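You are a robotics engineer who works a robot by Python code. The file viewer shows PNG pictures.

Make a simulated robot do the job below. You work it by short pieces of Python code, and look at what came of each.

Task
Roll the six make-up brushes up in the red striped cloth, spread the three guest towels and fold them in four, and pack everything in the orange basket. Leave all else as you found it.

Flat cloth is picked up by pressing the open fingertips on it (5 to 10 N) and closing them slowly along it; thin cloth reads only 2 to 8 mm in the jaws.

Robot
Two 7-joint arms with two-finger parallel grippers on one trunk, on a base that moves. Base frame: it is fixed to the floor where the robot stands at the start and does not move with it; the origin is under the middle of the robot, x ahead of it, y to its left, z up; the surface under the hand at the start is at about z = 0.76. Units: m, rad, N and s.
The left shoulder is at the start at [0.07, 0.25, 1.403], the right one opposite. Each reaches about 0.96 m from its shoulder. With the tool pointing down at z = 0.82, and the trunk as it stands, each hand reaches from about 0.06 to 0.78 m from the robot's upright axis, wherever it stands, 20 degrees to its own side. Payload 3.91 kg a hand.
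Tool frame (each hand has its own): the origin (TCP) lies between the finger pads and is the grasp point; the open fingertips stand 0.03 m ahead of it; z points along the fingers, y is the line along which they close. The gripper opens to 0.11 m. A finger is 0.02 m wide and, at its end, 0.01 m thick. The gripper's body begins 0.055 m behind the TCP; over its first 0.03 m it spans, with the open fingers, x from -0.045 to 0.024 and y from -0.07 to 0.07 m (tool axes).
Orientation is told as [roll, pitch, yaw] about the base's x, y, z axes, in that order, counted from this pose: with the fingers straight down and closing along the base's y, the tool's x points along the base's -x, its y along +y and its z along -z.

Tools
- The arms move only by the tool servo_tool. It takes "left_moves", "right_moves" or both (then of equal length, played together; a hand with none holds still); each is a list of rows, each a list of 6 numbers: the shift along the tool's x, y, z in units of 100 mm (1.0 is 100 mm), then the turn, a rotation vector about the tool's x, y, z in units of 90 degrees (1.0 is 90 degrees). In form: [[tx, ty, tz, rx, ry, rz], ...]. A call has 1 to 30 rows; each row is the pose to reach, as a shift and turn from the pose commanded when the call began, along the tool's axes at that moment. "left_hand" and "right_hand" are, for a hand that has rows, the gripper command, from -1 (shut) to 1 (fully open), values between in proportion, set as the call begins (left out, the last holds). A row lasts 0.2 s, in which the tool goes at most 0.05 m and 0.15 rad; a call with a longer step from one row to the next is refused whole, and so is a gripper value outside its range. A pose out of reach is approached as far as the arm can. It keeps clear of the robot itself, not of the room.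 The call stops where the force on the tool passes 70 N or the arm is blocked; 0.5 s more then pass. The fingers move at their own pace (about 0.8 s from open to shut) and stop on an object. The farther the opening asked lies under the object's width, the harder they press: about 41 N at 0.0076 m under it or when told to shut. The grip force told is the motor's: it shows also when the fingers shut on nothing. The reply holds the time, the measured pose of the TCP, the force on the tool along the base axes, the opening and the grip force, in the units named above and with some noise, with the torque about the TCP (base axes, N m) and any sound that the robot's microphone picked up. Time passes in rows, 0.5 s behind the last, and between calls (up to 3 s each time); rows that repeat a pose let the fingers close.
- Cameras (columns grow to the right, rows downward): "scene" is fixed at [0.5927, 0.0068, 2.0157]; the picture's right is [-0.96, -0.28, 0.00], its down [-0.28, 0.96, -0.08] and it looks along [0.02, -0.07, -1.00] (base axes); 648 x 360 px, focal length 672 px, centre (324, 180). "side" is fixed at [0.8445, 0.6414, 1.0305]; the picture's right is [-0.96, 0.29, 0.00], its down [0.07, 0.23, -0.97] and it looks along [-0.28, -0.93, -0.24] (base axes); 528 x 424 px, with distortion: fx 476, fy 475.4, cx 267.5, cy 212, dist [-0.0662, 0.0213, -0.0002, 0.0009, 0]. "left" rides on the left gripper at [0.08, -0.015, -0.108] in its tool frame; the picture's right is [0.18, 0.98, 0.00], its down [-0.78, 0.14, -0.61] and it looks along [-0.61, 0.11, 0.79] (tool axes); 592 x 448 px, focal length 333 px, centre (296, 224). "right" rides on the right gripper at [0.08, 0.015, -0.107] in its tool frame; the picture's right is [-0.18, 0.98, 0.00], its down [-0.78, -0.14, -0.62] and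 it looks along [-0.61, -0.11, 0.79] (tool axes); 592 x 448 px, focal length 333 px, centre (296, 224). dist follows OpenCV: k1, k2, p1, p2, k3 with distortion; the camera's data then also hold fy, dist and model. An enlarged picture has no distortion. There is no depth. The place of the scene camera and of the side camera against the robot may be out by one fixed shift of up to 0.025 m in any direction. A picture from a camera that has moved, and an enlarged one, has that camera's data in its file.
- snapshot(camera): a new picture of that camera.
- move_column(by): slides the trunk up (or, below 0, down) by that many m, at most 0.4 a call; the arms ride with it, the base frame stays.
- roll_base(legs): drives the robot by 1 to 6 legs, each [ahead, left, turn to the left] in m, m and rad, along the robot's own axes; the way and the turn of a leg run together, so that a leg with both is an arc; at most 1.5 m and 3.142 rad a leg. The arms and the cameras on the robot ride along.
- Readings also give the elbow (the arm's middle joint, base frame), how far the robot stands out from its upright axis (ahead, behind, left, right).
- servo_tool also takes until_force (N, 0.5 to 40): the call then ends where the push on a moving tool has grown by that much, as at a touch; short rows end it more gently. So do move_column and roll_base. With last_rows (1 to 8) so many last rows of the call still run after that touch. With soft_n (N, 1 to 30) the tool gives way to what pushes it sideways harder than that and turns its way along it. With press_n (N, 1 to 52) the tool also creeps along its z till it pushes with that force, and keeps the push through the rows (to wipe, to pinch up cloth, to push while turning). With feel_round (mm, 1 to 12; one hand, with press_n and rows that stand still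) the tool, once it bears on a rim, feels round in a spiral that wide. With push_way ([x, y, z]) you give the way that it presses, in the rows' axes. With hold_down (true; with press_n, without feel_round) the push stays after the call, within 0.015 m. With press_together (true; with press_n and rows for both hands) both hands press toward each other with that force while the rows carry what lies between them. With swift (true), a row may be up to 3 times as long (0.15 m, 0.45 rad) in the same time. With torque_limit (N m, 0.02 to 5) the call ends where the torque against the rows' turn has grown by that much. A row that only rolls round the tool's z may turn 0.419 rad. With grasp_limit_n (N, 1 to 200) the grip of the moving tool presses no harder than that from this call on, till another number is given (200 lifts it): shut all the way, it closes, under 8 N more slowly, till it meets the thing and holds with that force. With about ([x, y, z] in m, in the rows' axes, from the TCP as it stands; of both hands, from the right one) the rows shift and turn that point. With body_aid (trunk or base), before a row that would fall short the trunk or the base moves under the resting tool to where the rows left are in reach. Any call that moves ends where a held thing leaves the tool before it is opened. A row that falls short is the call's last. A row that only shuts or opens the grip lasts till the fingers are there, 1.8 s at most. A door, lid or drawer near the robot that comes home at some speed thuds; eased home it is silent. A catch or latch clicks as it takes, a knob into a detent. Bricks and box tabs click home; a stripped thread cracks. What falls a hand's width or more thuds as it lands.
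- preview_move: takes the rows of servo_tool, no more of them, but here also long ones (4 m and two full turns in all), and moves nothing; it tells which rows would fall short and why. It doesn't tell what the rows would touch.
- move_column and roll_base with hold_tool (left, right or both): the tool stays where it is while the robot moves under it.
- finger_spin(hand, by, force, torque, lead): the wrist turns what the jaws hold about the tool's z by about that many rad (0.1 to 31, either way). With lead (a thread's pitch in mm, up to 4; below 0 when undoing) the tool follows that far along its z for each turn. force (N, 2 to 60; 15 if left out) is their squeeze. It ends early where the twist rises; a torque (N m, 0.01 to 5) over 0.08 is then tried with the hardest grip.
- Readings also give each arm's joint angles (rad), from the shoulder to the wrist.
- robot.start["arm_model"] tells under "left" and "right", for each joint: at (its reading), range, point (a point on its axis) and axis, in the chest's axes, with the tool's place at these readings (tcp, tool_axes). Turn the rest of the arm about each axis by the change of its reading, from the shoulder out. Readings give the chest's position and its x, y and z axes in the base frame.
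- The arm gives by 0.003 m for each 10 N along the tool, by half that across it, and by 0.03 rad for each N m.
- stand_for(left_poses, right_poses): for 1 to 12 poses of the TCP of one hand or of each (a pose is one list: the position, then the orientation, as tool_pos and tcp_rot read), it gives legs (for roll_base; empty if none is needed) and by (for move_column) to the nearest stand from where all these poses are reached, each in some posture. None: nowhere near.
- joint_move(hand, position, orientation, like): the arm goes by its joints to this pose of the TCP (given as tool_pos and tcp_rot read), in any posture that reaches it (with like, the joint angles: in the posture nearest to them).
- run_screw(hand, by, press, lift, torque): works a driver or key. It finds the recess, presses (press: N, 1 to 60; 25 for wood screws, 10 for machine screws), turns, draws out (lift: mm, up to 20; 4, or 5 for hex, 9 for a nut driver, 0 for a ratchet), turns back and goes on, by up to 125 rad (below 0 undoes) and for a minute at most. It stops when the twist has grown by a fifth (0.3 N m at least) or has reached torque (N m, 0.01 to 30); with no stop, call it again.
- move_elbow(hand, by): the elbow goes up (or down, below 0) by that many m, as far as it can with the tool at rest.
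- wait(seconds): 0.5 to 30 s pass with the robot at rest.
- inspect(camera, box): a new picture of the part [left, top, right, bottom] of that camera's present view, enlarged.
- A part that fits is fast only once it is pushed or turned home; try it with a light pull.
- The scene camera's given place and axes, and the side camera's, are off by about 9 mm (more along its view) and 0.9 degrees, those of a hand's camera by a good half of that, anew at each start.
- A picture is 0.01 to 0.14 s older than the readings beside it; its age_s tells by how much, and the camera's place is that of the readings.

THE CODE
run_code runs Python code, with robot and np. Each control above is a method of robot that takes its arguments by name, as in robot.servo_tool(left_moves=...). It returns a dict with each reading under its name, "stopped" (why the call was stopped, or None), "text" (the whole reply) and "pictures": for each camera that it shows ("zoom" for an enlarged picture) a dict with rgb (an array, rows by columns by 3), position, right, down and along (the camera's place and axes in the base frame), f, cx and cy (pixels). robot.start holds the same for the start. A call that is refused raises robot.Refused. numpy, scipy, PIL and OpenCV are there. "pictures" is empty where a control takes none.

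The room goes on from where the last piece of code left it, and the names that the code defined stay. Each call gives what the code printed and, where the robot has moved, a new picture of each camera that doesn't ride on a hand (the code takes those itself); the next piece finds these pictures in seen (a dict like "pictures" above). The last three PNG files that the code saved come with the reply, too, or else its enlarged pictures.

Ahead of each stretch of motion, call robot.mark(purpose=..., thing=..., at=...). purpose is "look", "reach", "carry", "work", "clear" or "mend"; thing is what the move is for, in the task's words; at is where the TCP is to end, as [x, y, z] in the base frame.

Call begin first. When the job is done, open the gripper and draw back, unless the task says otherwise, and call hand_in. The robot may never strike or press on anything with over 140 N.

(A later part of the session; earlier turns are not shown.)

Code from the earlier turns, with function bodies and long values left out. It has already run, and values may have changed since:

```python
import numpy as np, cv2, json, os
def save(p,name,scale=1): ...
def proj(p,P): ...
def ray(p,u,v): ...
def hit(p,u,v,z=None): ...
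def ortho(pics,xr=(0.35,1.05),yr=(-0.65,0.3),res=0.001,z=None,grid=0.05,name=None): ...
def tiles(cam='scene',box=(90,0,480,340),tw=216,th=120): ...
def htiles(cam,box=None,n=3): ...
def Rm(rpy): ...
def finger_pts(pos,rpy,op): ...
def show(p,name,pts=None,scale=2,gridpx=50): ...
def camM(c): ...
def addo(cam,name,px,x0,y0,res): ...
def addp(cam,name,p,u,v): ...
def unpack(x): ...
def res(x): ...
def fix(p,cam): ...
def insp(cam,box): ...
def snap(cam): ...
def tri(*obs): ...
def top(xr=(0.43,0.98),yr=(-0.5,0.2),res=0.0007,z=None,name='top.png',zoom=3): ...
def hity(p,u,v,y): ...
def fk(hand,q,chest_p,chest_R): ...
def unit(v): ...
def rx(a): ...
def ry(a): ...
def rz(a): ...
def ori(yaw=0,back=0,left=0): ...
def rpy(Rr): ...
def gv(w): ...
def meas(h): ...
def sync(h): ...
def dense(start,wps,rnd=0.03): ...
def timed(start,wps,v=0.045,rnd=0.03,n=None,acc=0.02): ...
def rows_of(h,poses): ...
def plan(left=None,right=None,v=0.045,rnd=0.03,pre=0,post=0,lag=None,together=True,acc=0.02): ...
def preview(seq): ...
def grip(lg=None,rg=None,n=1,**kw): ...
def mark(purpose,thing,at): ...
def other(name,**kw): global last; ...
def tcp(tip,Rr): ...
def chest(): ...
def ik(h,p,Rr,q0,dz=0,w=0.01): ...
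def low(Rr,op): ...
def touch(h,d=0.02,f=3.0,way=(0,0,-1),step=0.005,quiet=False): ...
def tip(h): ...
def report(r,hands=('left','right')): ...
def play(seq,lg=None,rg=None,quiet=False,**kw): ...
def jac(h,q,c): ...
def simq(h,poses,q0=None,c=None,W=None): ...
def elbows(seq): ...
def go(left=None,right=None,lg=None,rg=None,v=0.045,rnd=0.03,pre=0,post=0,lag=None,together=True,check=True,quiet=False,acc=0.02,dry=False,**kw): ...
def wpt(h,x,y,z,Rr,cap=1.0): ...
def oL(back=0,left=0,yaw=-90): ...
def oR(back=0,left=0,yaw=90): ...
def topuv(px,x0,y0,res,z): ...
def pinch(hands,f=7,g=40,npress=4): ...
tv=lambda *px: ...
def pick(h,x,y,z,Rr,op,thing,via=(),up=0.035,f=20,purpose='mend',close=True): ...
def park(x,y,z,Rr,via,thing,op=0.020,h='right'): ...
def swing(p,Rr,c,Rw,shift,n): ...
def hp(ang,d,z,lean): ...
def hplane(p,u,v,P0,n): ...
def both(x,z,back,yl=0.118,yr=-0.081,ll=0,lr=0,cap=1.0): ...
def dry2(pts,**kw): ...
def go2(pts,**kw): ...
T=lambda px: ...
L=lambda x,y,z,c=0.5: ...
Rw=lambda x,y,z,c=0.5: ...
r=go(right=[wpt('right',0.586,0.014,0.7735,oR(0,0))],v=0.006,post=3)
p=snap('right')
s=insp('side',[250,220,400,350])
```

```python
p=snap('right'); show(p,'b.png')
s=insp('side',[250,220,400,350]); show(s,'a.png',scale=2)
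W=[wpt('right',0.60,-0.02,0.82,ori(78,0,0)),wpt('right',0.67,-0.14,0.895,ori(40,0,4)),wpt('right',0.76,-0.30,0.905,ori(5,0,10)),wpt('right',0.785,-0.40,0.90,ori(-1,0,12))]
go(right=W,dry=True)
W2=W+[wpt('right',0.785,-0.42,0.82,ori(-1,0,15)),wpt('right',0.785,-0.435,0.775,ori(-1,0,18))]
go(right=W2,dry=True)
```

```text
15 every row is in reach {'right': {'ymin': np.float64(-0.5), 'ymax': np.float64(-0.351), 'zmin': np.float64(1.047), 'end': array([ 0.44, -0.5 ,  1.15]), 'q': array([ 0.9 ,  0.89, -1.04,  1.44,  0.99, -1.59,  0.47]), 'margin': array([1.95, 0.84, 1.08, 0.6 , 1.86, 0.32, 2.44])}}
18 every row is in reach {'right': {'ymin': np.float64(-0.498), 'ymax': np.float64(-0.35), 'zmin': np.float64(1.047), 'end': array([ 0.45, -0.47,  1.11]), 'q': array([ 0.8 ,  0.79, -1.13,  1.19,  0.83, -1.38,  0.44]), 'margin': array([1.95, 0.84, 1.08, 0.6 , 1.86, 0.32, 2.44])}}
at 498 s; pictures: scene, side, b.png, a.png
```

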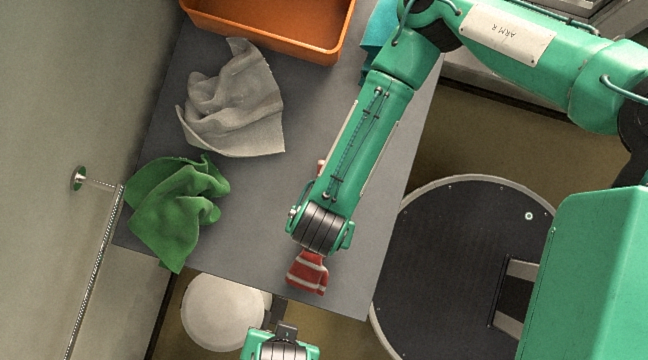

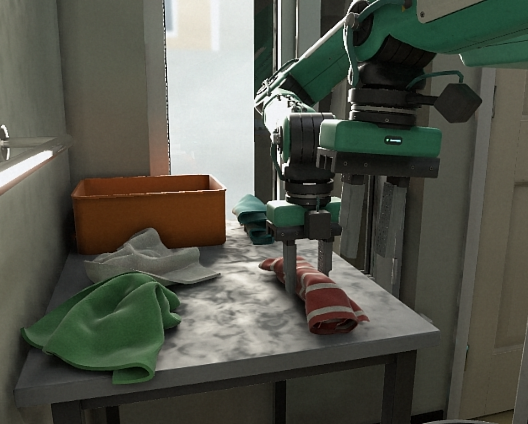

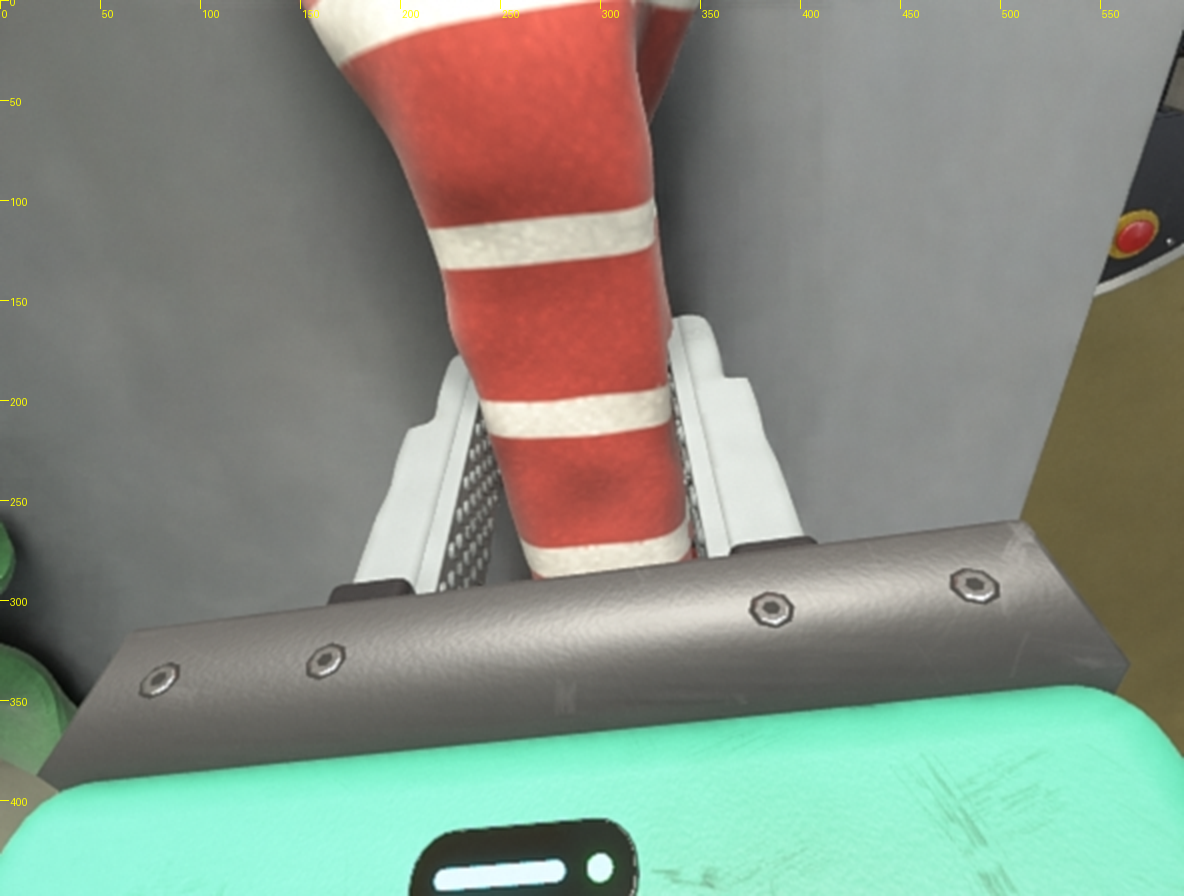

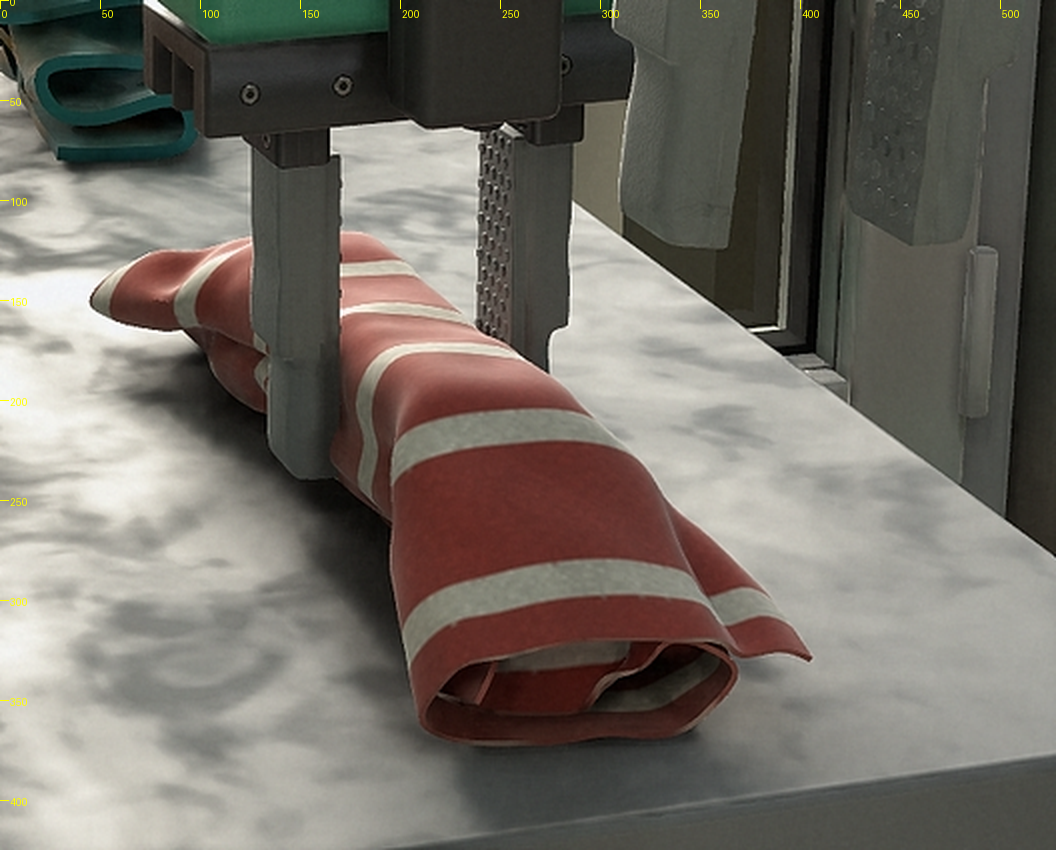

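```python
W=[wpt('right',0.595,-0.01,0.815,ori(82,0,0)),wpt('right',0.665,-0.13,0.897,ori(42,0,4)),wpt('right',0.76,-0.30,0.907,ori(6,0,8)),wpt('right',0.785,-0.385,0.90,ori(-1,0,10))]
r=go(right=W,v=0.035,check=False)
p=snap('right'); show(p,'b.png')
s=insp('side',[40,110,280,290]); show(s,'a.png',scale=2)
top((0.58,0.98),(-0.52,-0.22),0.0005,0.876,name='top.png',zoom=3)
```

```text
err r [ 0.9 -1.4 -2. ] [-0.08  0.35  0.07]
t 505.6 stopped: None
 r p [0.7849, -0.3822, 0.9275] rpy [-10.1, 0.2, -0.9] F [-0.3, -2.5, 0.0] op 0.0392 g 17 elb [0.44, -0.5, 1.14] q [0.9, 0.89, -1.03, 1.47, 1.02, -1.6, 0.49]
at 508 s; pictures: scene, side, b.png, a.png, top.png
```

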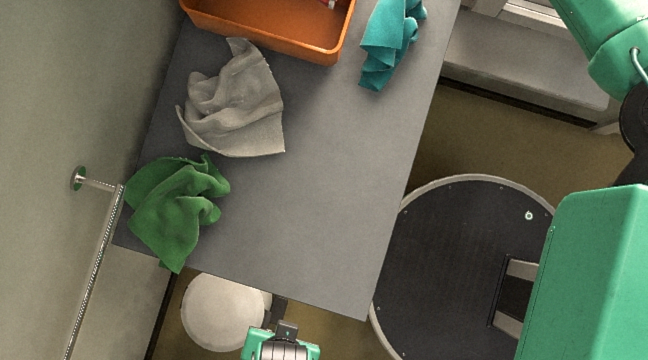

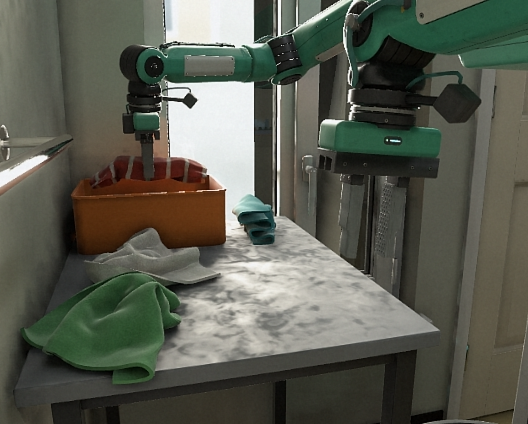

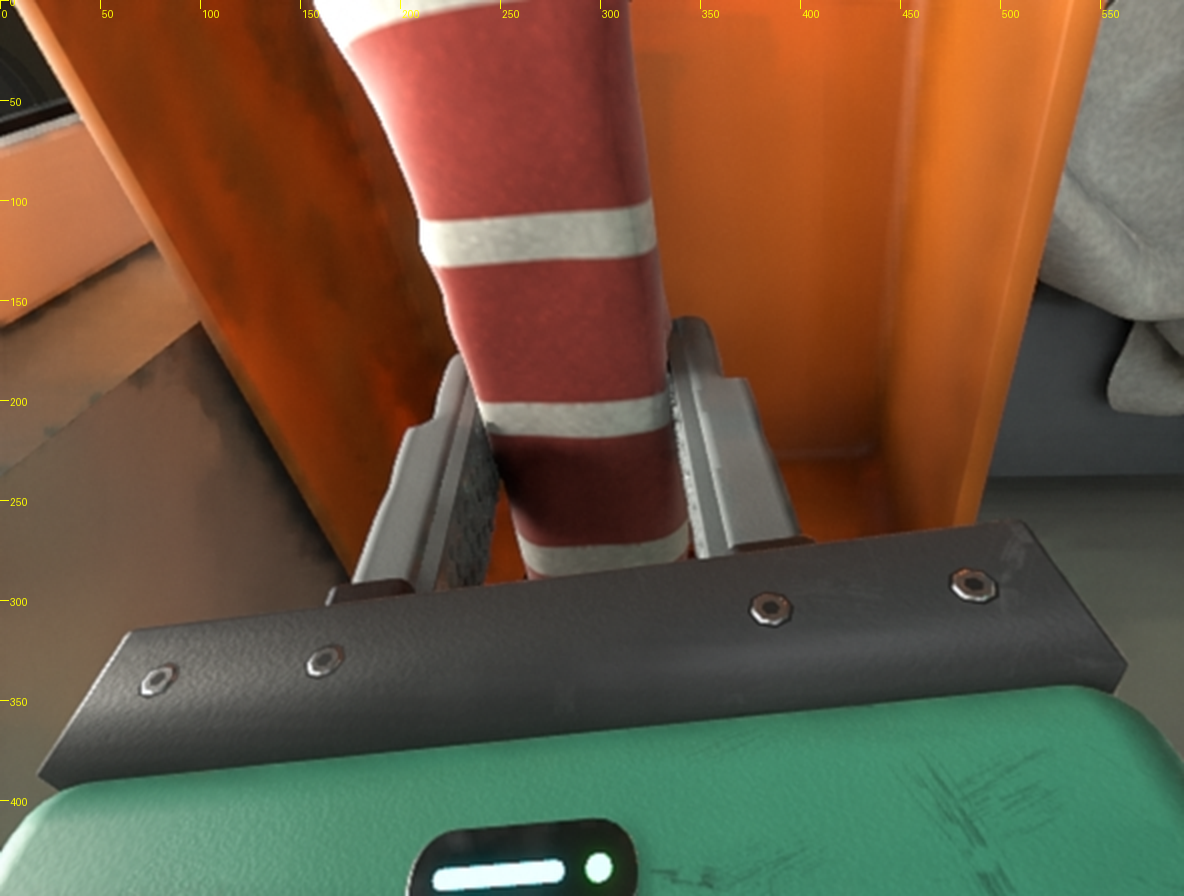

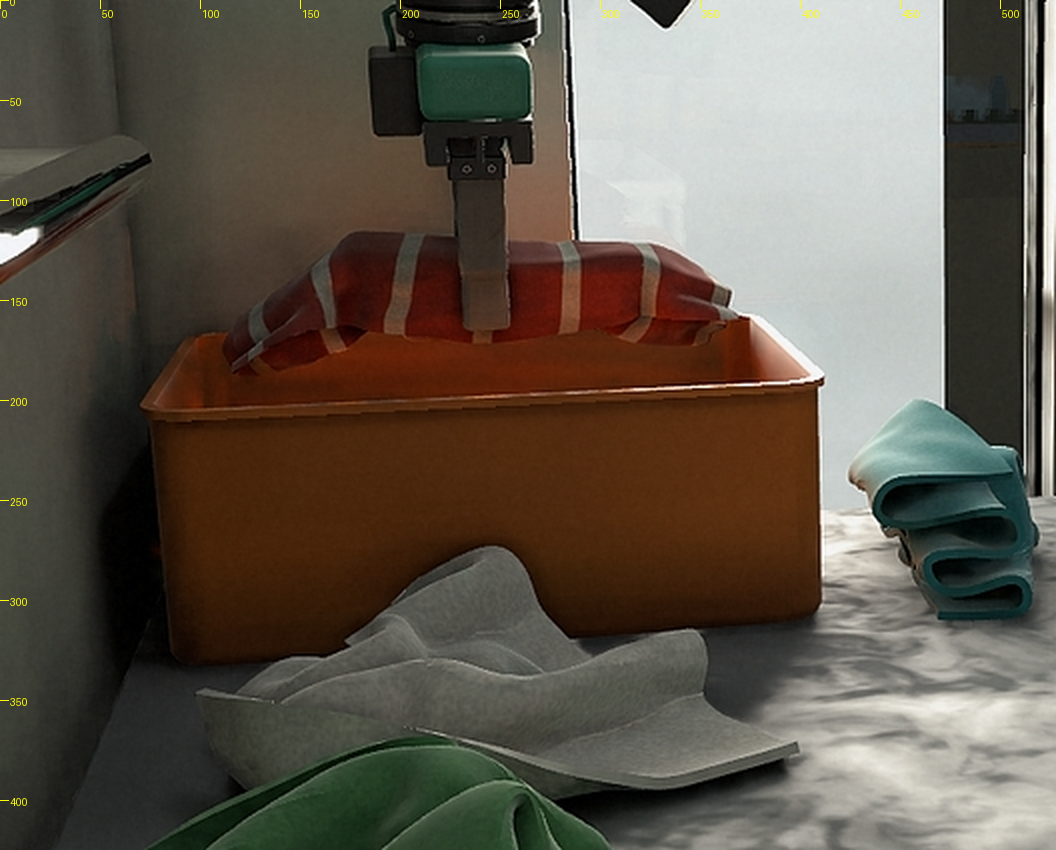

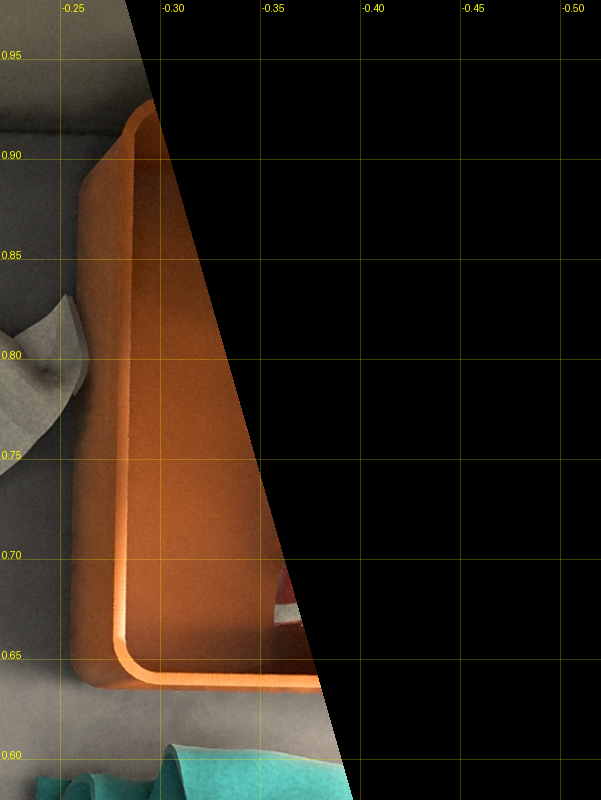

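```python
for uv in [(14,0),(25,0),(78,120),(84,120),(172,283),(552,0),(541,0),(489,260),(478,260)]:
    print(uv,np.round(hit(p,*uv,0.876),4))
for uv in [(455,50),(440,215),(435,229),(395,230)]:
    print('floor',uv,np.round(hit(p,*uv,0.764),4))
for uv in [(112,180),(372,158)]:
    print('ends',uv,np.round(hity(s,*uv,-0.375),4))
```

```text
(14, 0) [ 0.6906 -0.5001  0.876 ]
(25, 0) [ 0.6916 -0.4946  0.876 ]
(78, 120) [ 0.7454 -0.5041  0.876 ]
(84, 120) [ 0.7459 -0.5004  0.876 ]
(172, 283) [ 0.8771 -0.5073  0.876 ]
(552, 0) [ 0.7296 -0.2841  0.876 ]
(541, 0) [ 0.7289 -0.2876  0.876 ]
(489, 260) [ 0.8585 -0.2862  0.876 ]
(478, 260) [ 0.8584 -0.2921  0.876 ]
floor (455, 50) [ 0.7676 -0.2917  0.764 ]
floor (440, 215) [ 0.9096 -0.2924  0.764 ]
floor (435, 229) [ 0.9264 -0.2958  0.764 ]
floor (395, 230) [ 0.9256 -0.3332  0.764 ]
ends (112, 180) [ 0.9044 -0.375   0.8815]
ends (372, 158) [ 0.6628 -0.375   0.8916]
at 508 s; pictures: none, as the robot has not moved
```

```python
mark('carry','roll of brushes',[0.785,-0.444,0.805])
W=[wpt('right',0.785,-0.425,0.85,ori(-1.5,0,16)),wpt('right',0.785,-0.452,0.795,ori(-1.5,0,22))]
r=go(right=W,v=0.025,check=False)
r=go(right=[wpt('right',0.785,-0.454,0.773,ori(-1.5,0,22))],v=0.005,check=False,until_force=3.5)
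print(tip('right'))
p=snap('right'); show(p,'b.png')
s=insp('side',[40,110,280,290]); show(s,'a.png',scale=2)
```

```text
err r [-1.  -0.  -0.5] [ 0.11  0.27 -0.21]
t 509.8 stopped: None
 r p [0.783, -0.4418, 0.8223] rpy [-21.9, -0.3, -1.6] F [0.5, -1.4, 0.2] op 0.0395 g 16 elb [0.45, -0.48, 1.12] q [0.83, 0.83, -1.15, 1.25, 0.8, -1.44, 0.48]
  err r [-0.8  1.2 14.7] [ 0.    0.33 -0.21]
t 511.2 stopped: stopped in row 3 (right hand): the force on the tool changed by as much as was asked; the commanded pose now lies on the row's line, as far along as the tool got
 r p [0.7832, -0.4426, 0.8155] rpy [-22.0, -0.2, -1.6] F [0.3, -3.8, 0.1] op 0.0392 g 17 elb [0.45, -0.48, 1.11] q [0.82, 0.82, -1.15, 1.23, 0.79, -1.42, 0.48]
[ 0.78299657 -0.45383767  0.78768502]
at 512 s; pictures: scene, side, b.png, a.png
```

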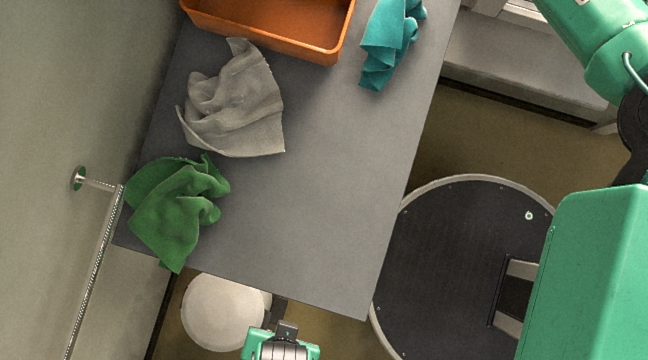

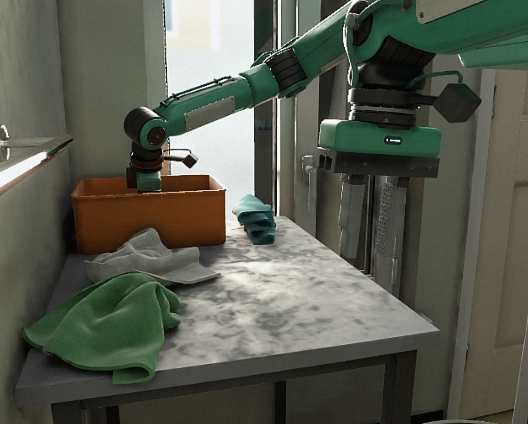

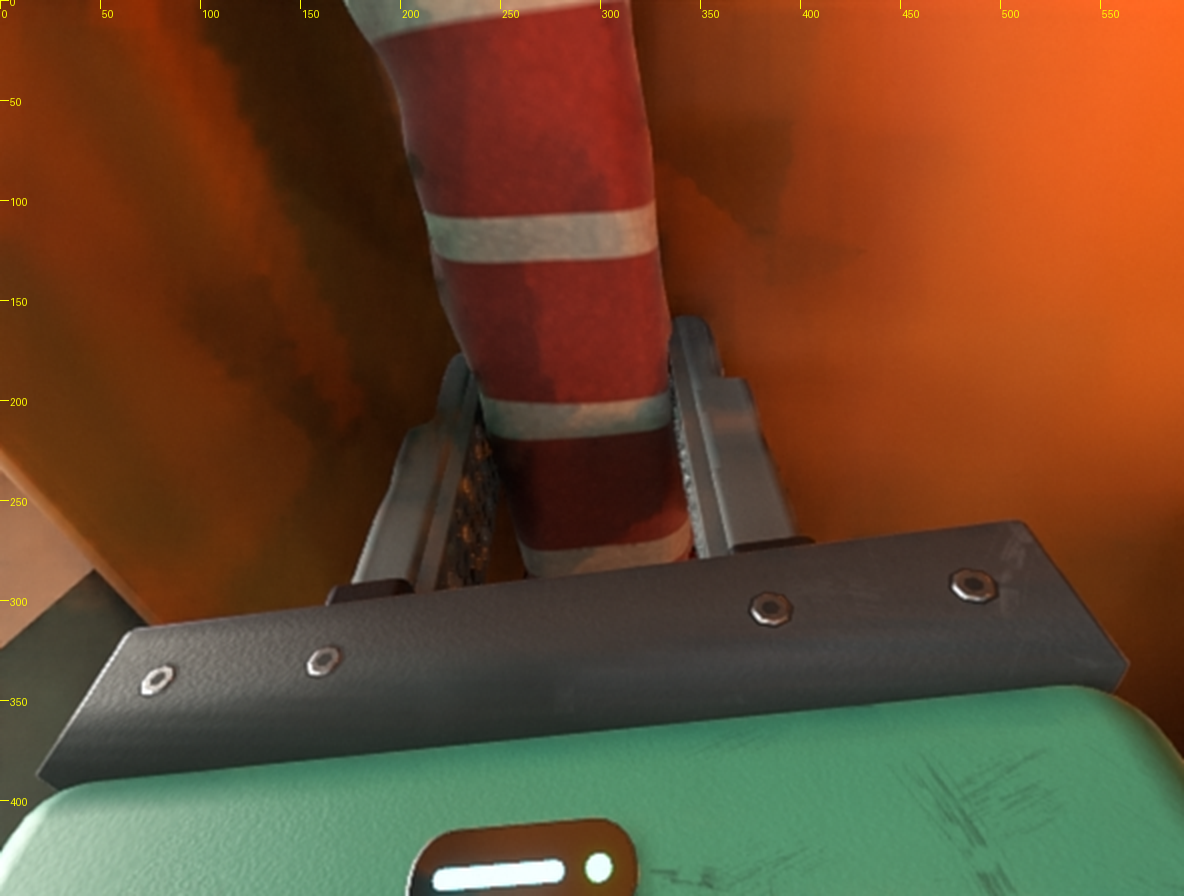

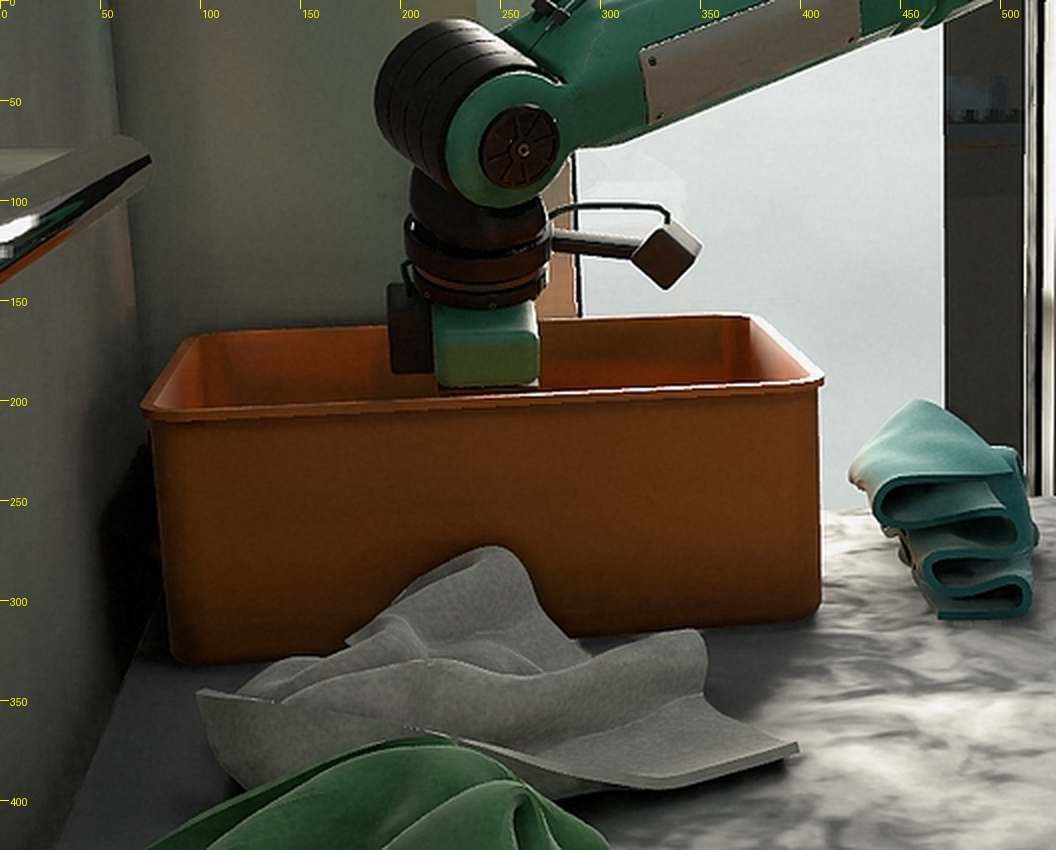

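```python
sync('right')
r=go(right=[wpt('right',0.785,-0.453,0.7765,ori(-1.5,0,22))],v=0.005,check=False,until_force=9,post=2)
print(tip('right'),r['right_torque'])
p=snap('right'); show(p,'b.png')
```

```text
err r [0.4 1.6 1.5] [ 0.27 -0.19  0.31]
t 517.7 stopped: None
 r p [0.7844, -0.4412, 0.8058] rpy [-21.7, -0.7, -1.1] F [0.4, 0.9, -2.0] op 0.0392 g 17 elb [0.45, -0.48, 1.11] q [0.81, 0.81, -1.15, 1.21, 0.78, -1.4, 0.47]
 extra {'left_mean force': [-0.53, -0.5, 0.29], 'right_mean force': [0.24, 0.19, -1.5]}
[ 0.78455137 -0.45230463  0.7779313 ] [0.0, 0.07, -0.01]
at 518 s; pictures: scene, side, b.png
```

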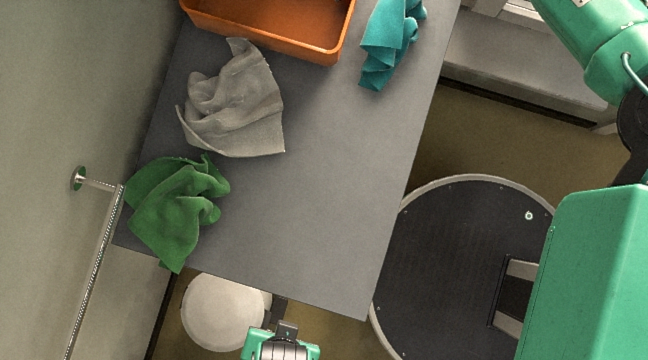

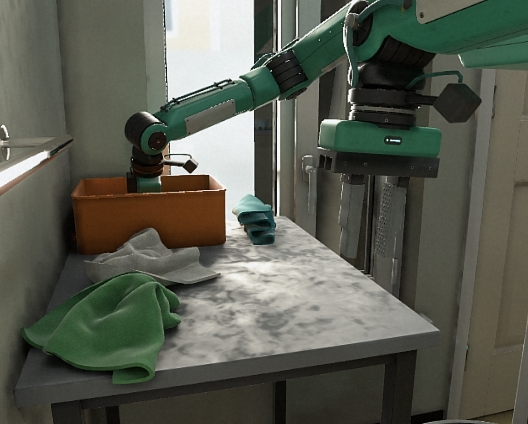

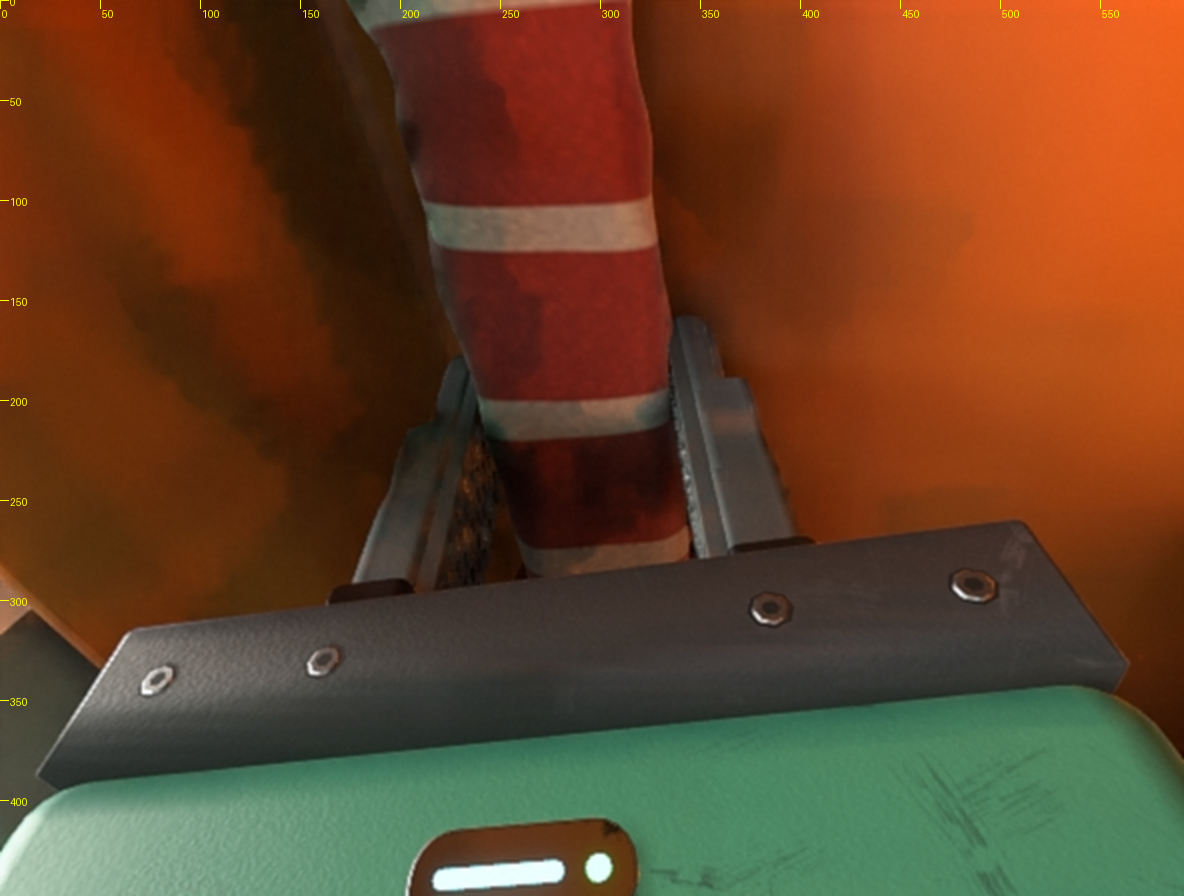

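```python
r=go(right=[wpt('right',0.785,-0.451,0.7705,ori(-1.5,0,19))],v=0.004,check=False,until_force=6,post=2)
print(tip('right'),r['right_torque'])
p=snap('right'); show(p,'b.png')
```

```text
err r [-0.4  0.   3.2] [-0.61 -0.19  0.21]
t 523.3 stopped: stopped in row 6 (right hand): the force on the tool changed by as much as was asked; the commanded pose now lies on the row's line, as far along as the tool got
 r p [0.7836, -0.4422, 0.8021] rpy [-19.6, -0.7, -1.2] F [0.3, 2.5, -1.0] op 0.0392 g 17 elb [0.44, -0.48, 1.11] q [0.8, 0.81, -1.13, 1.2, 0.81, -1.37, 0.45]
[ 0.7837278  -0.45226606  0.77383946] [0.02, -0.01, -0.01]
at 524 s; pictures: scene, side, b.png
```

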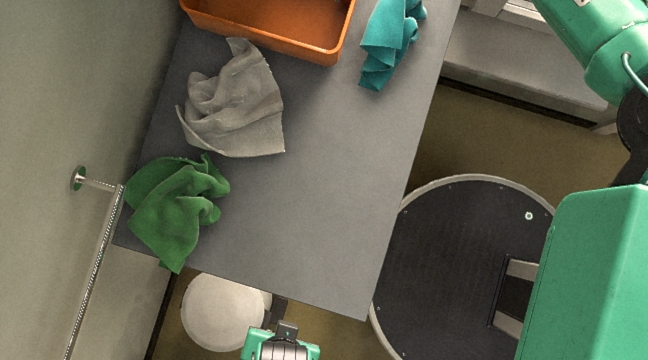

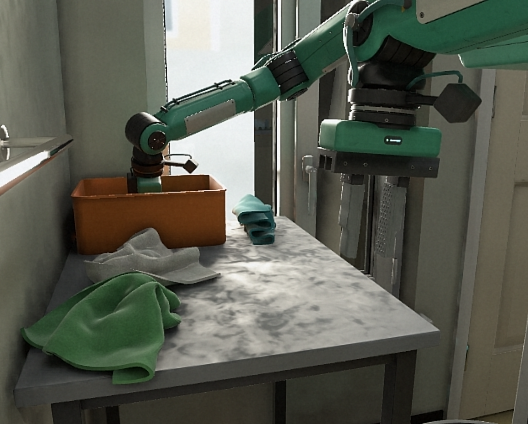

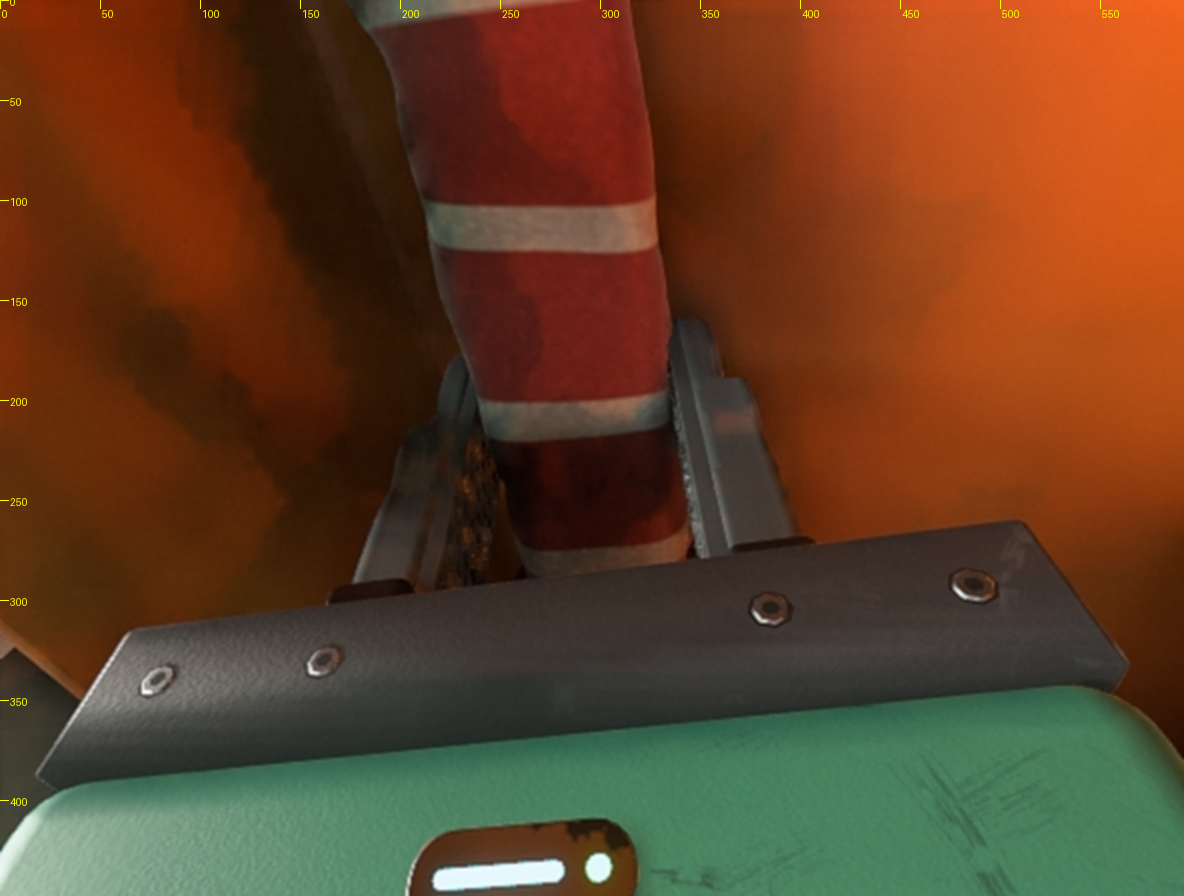

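```python
sync('right')
mark('clear','roll of brushes',[0.77,-0.35,0.93])
r=go(right=[wpt('right',0.785,-0.4515,0.7755,ori(-1.5,0,19))],rg=0.046,v=0.004,check=False,post=1)
p=snap('right'); show(p,'a.png')
r=go(right=[wpt('right',0.785,-0.450,0.779,ori(-1.5,0,19))],rg=0.057,v=0.004,check=False,post=1)
p=snap('right'); show(p,'b.png')
```

```text
err r [ 0.  -0.3 -0.6] [0.03 0.09 0.1 ]
t 524.8 stopped: None
 r p [0.784, -0.443, 0.8033] rpy [-19.0, -0.4, -1.3] F [0.1, 0.4, -0.4] op 0.0462 g 0 elb [0.44, -0.48, 1.11] q [0.8, 0.81, -1.13, 1.2, 0.83, -1.38, 0.44]
  err r [ 0.2 -0.2  0.3] [0.09 0.09 0.16]
t 526.4 stopped: None
 r p [0.7842, -0.4414, 0.8077] rpy [-18.9, -0.4, -1.3] F [0.4, -0.2, -0.5] op 0.0574 g 0 elb [0.45, -0.48, 1.11] q [0.81, 0.82, -1.12, 1.21, 0.83, -1.39, 0.44]
at 526 s; pictures: scene, side, a.png, b.png
```

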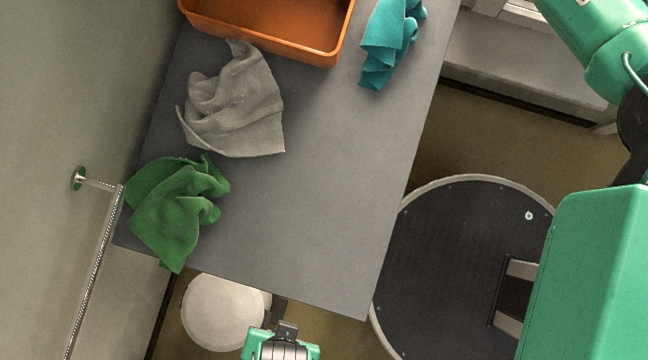

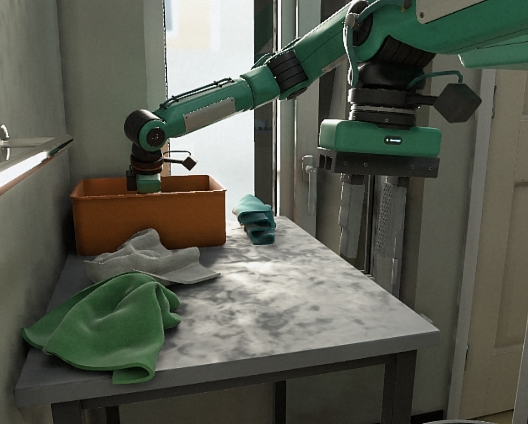

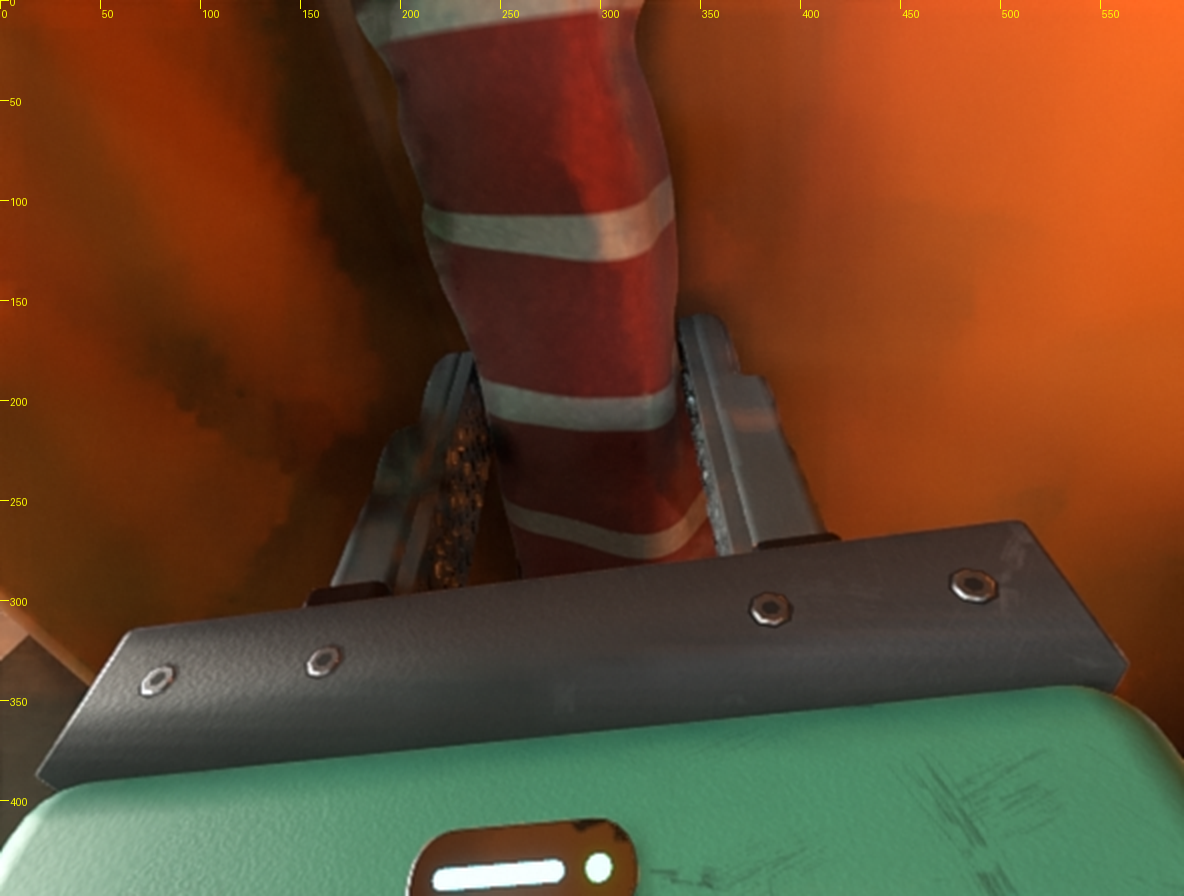

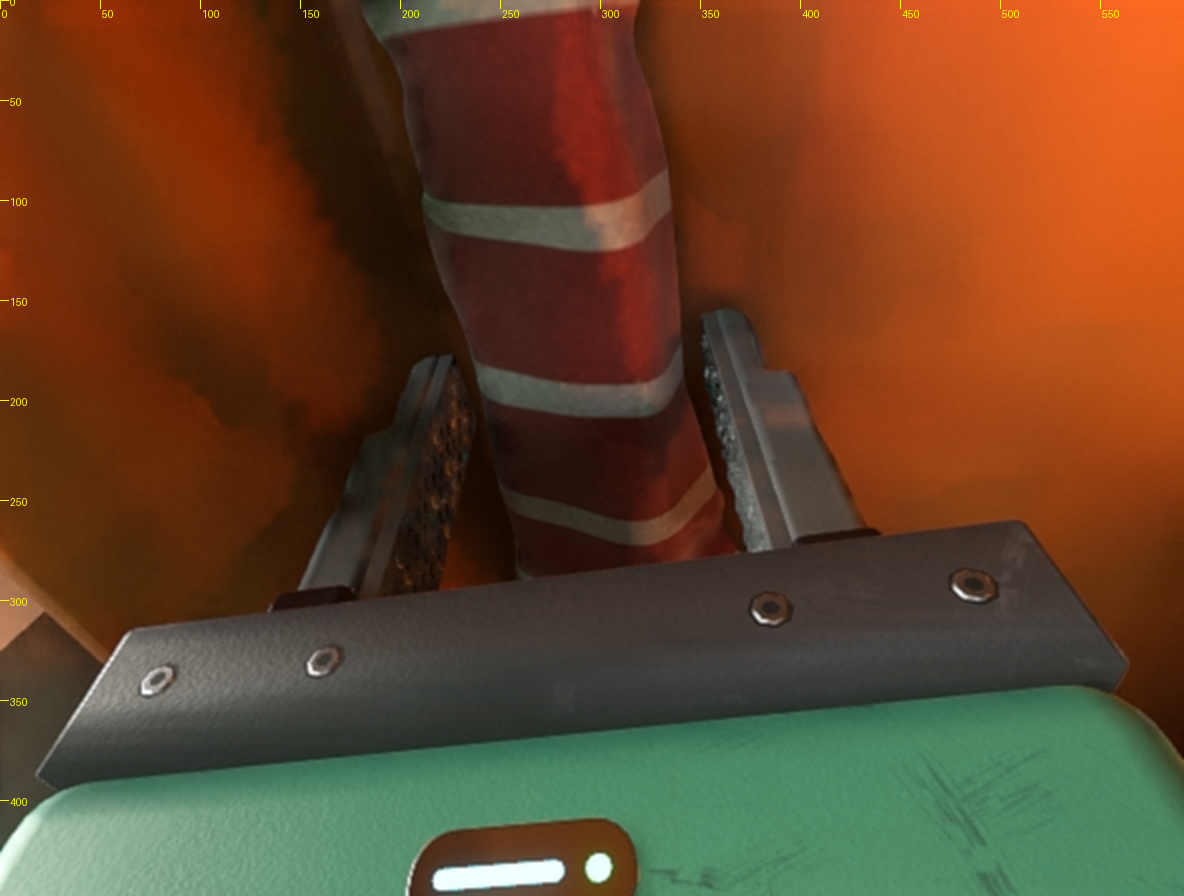

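```python
W=[wpt('right',0.785,-0.436,0.83,ori(-1.5,0,18)),wpt('right',0.775,-0.39,0.905,ori(-1.5,0,14)),wpt('right',0.76,-0.33,0.945,ori(0,-12,12))]
go(right=W,dry=True)
r=go(right=W,v=0.035)
p=snap('right'); show(p,'b.png')
top((0.62,0.98),(-0.32,0.20),0.0005,0.785,name='top.png',zoom=3)
```

```text
7 every row is in reach {'right': {'ymin': np.float64(-0.5), 'ymax': np.float64(-0.47), 'zmin': np.float64(1.112), 'end': array([ 0.48, -0.47,  1.15]), 'q': array([ 0.99,  0.78, -1.04,  1.47,  1.1 , -1.9 ,  0.58]), 'margin': array([1.97, 1.18, 1.45, 1.02, 1.76, 0.1 , 2.42])}}
  err r [ 0.7  0.2 -0.3] [0.29 0.29 0.18]
t 529.0 stopped: None
 r p [0.7659, -0.3247, 0.9734] rpy [-12.0, 12.0, -2.3] F [0.2, -0.3, -0.4] op 0.0574 g 0 elb [0.48, -0.48, 1.15] q [1.01, 0.8, -1.08, 1.48, 1.13, -1.89, 0.59]
at 529 s; pictures: scene, side, b.png, top.png
```

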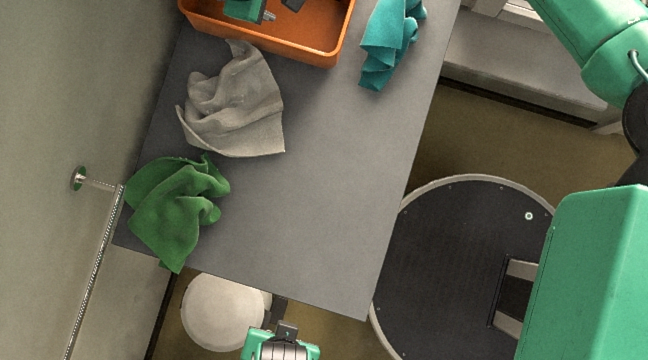

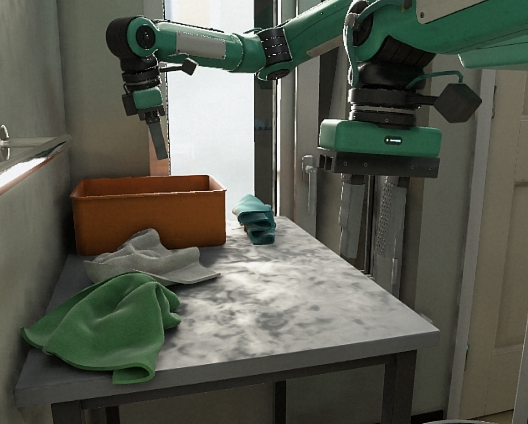

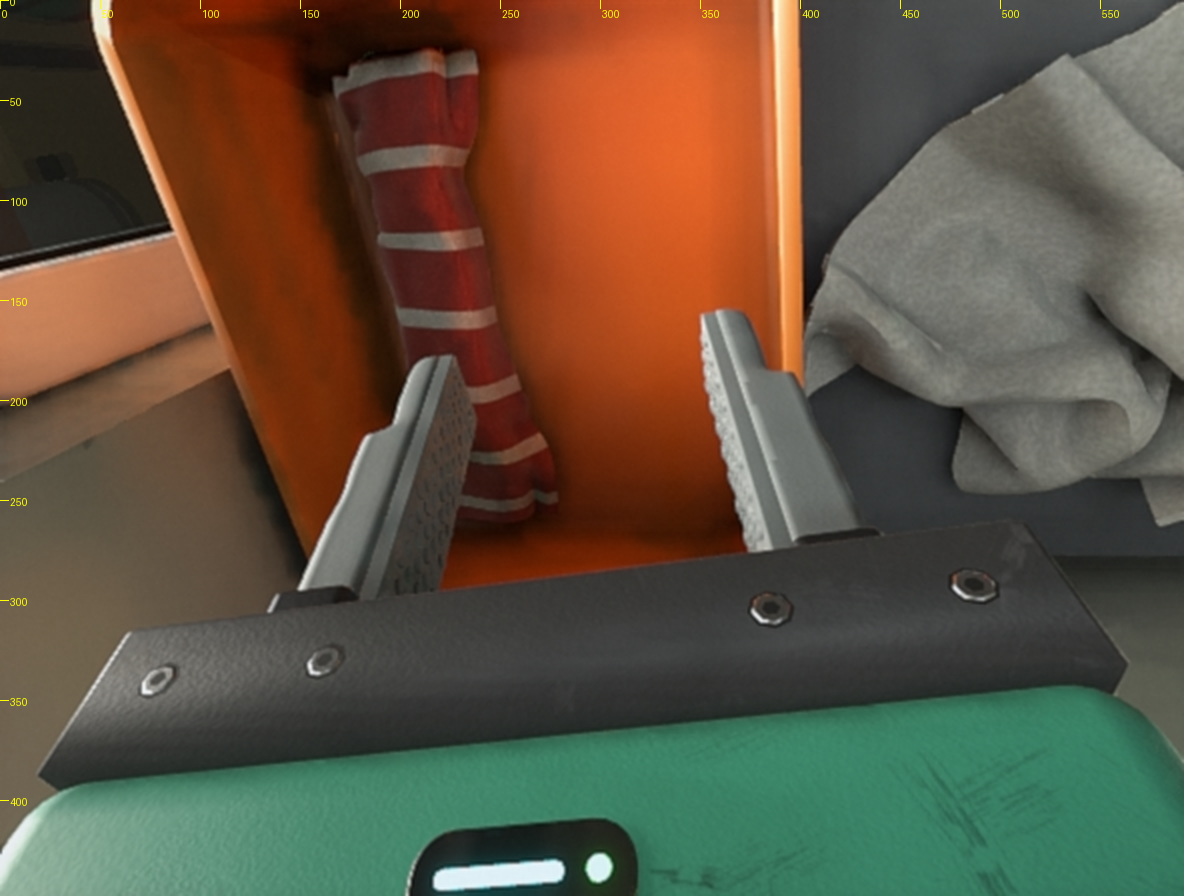

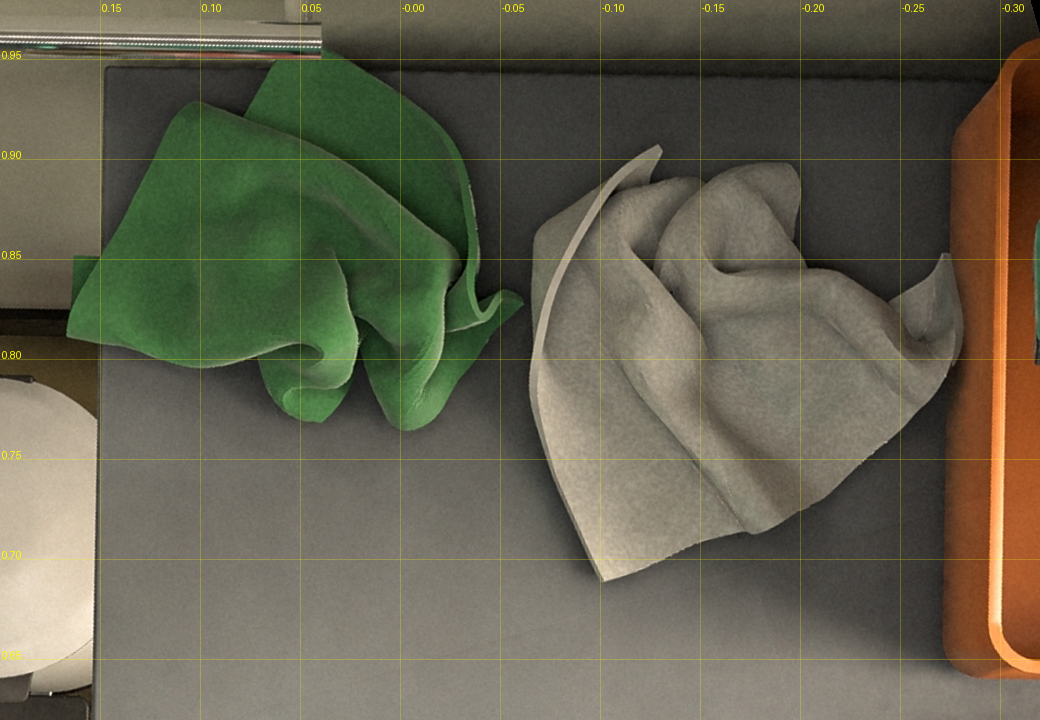

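```python
pR0=p
top((0.67,0.93),(-0.30,-0.04),0.00025,0.785,name='top.png',zoom=6)
s=insp('side',[75,215,230,300]); show(s,'a.png',scale=2); sG=s
z=insp('right',[380,0,592,280]); show(z,'b.png',scale=2); zG=z
```

```text
at 529 s; pictures: top.png, a.png, b.png
```

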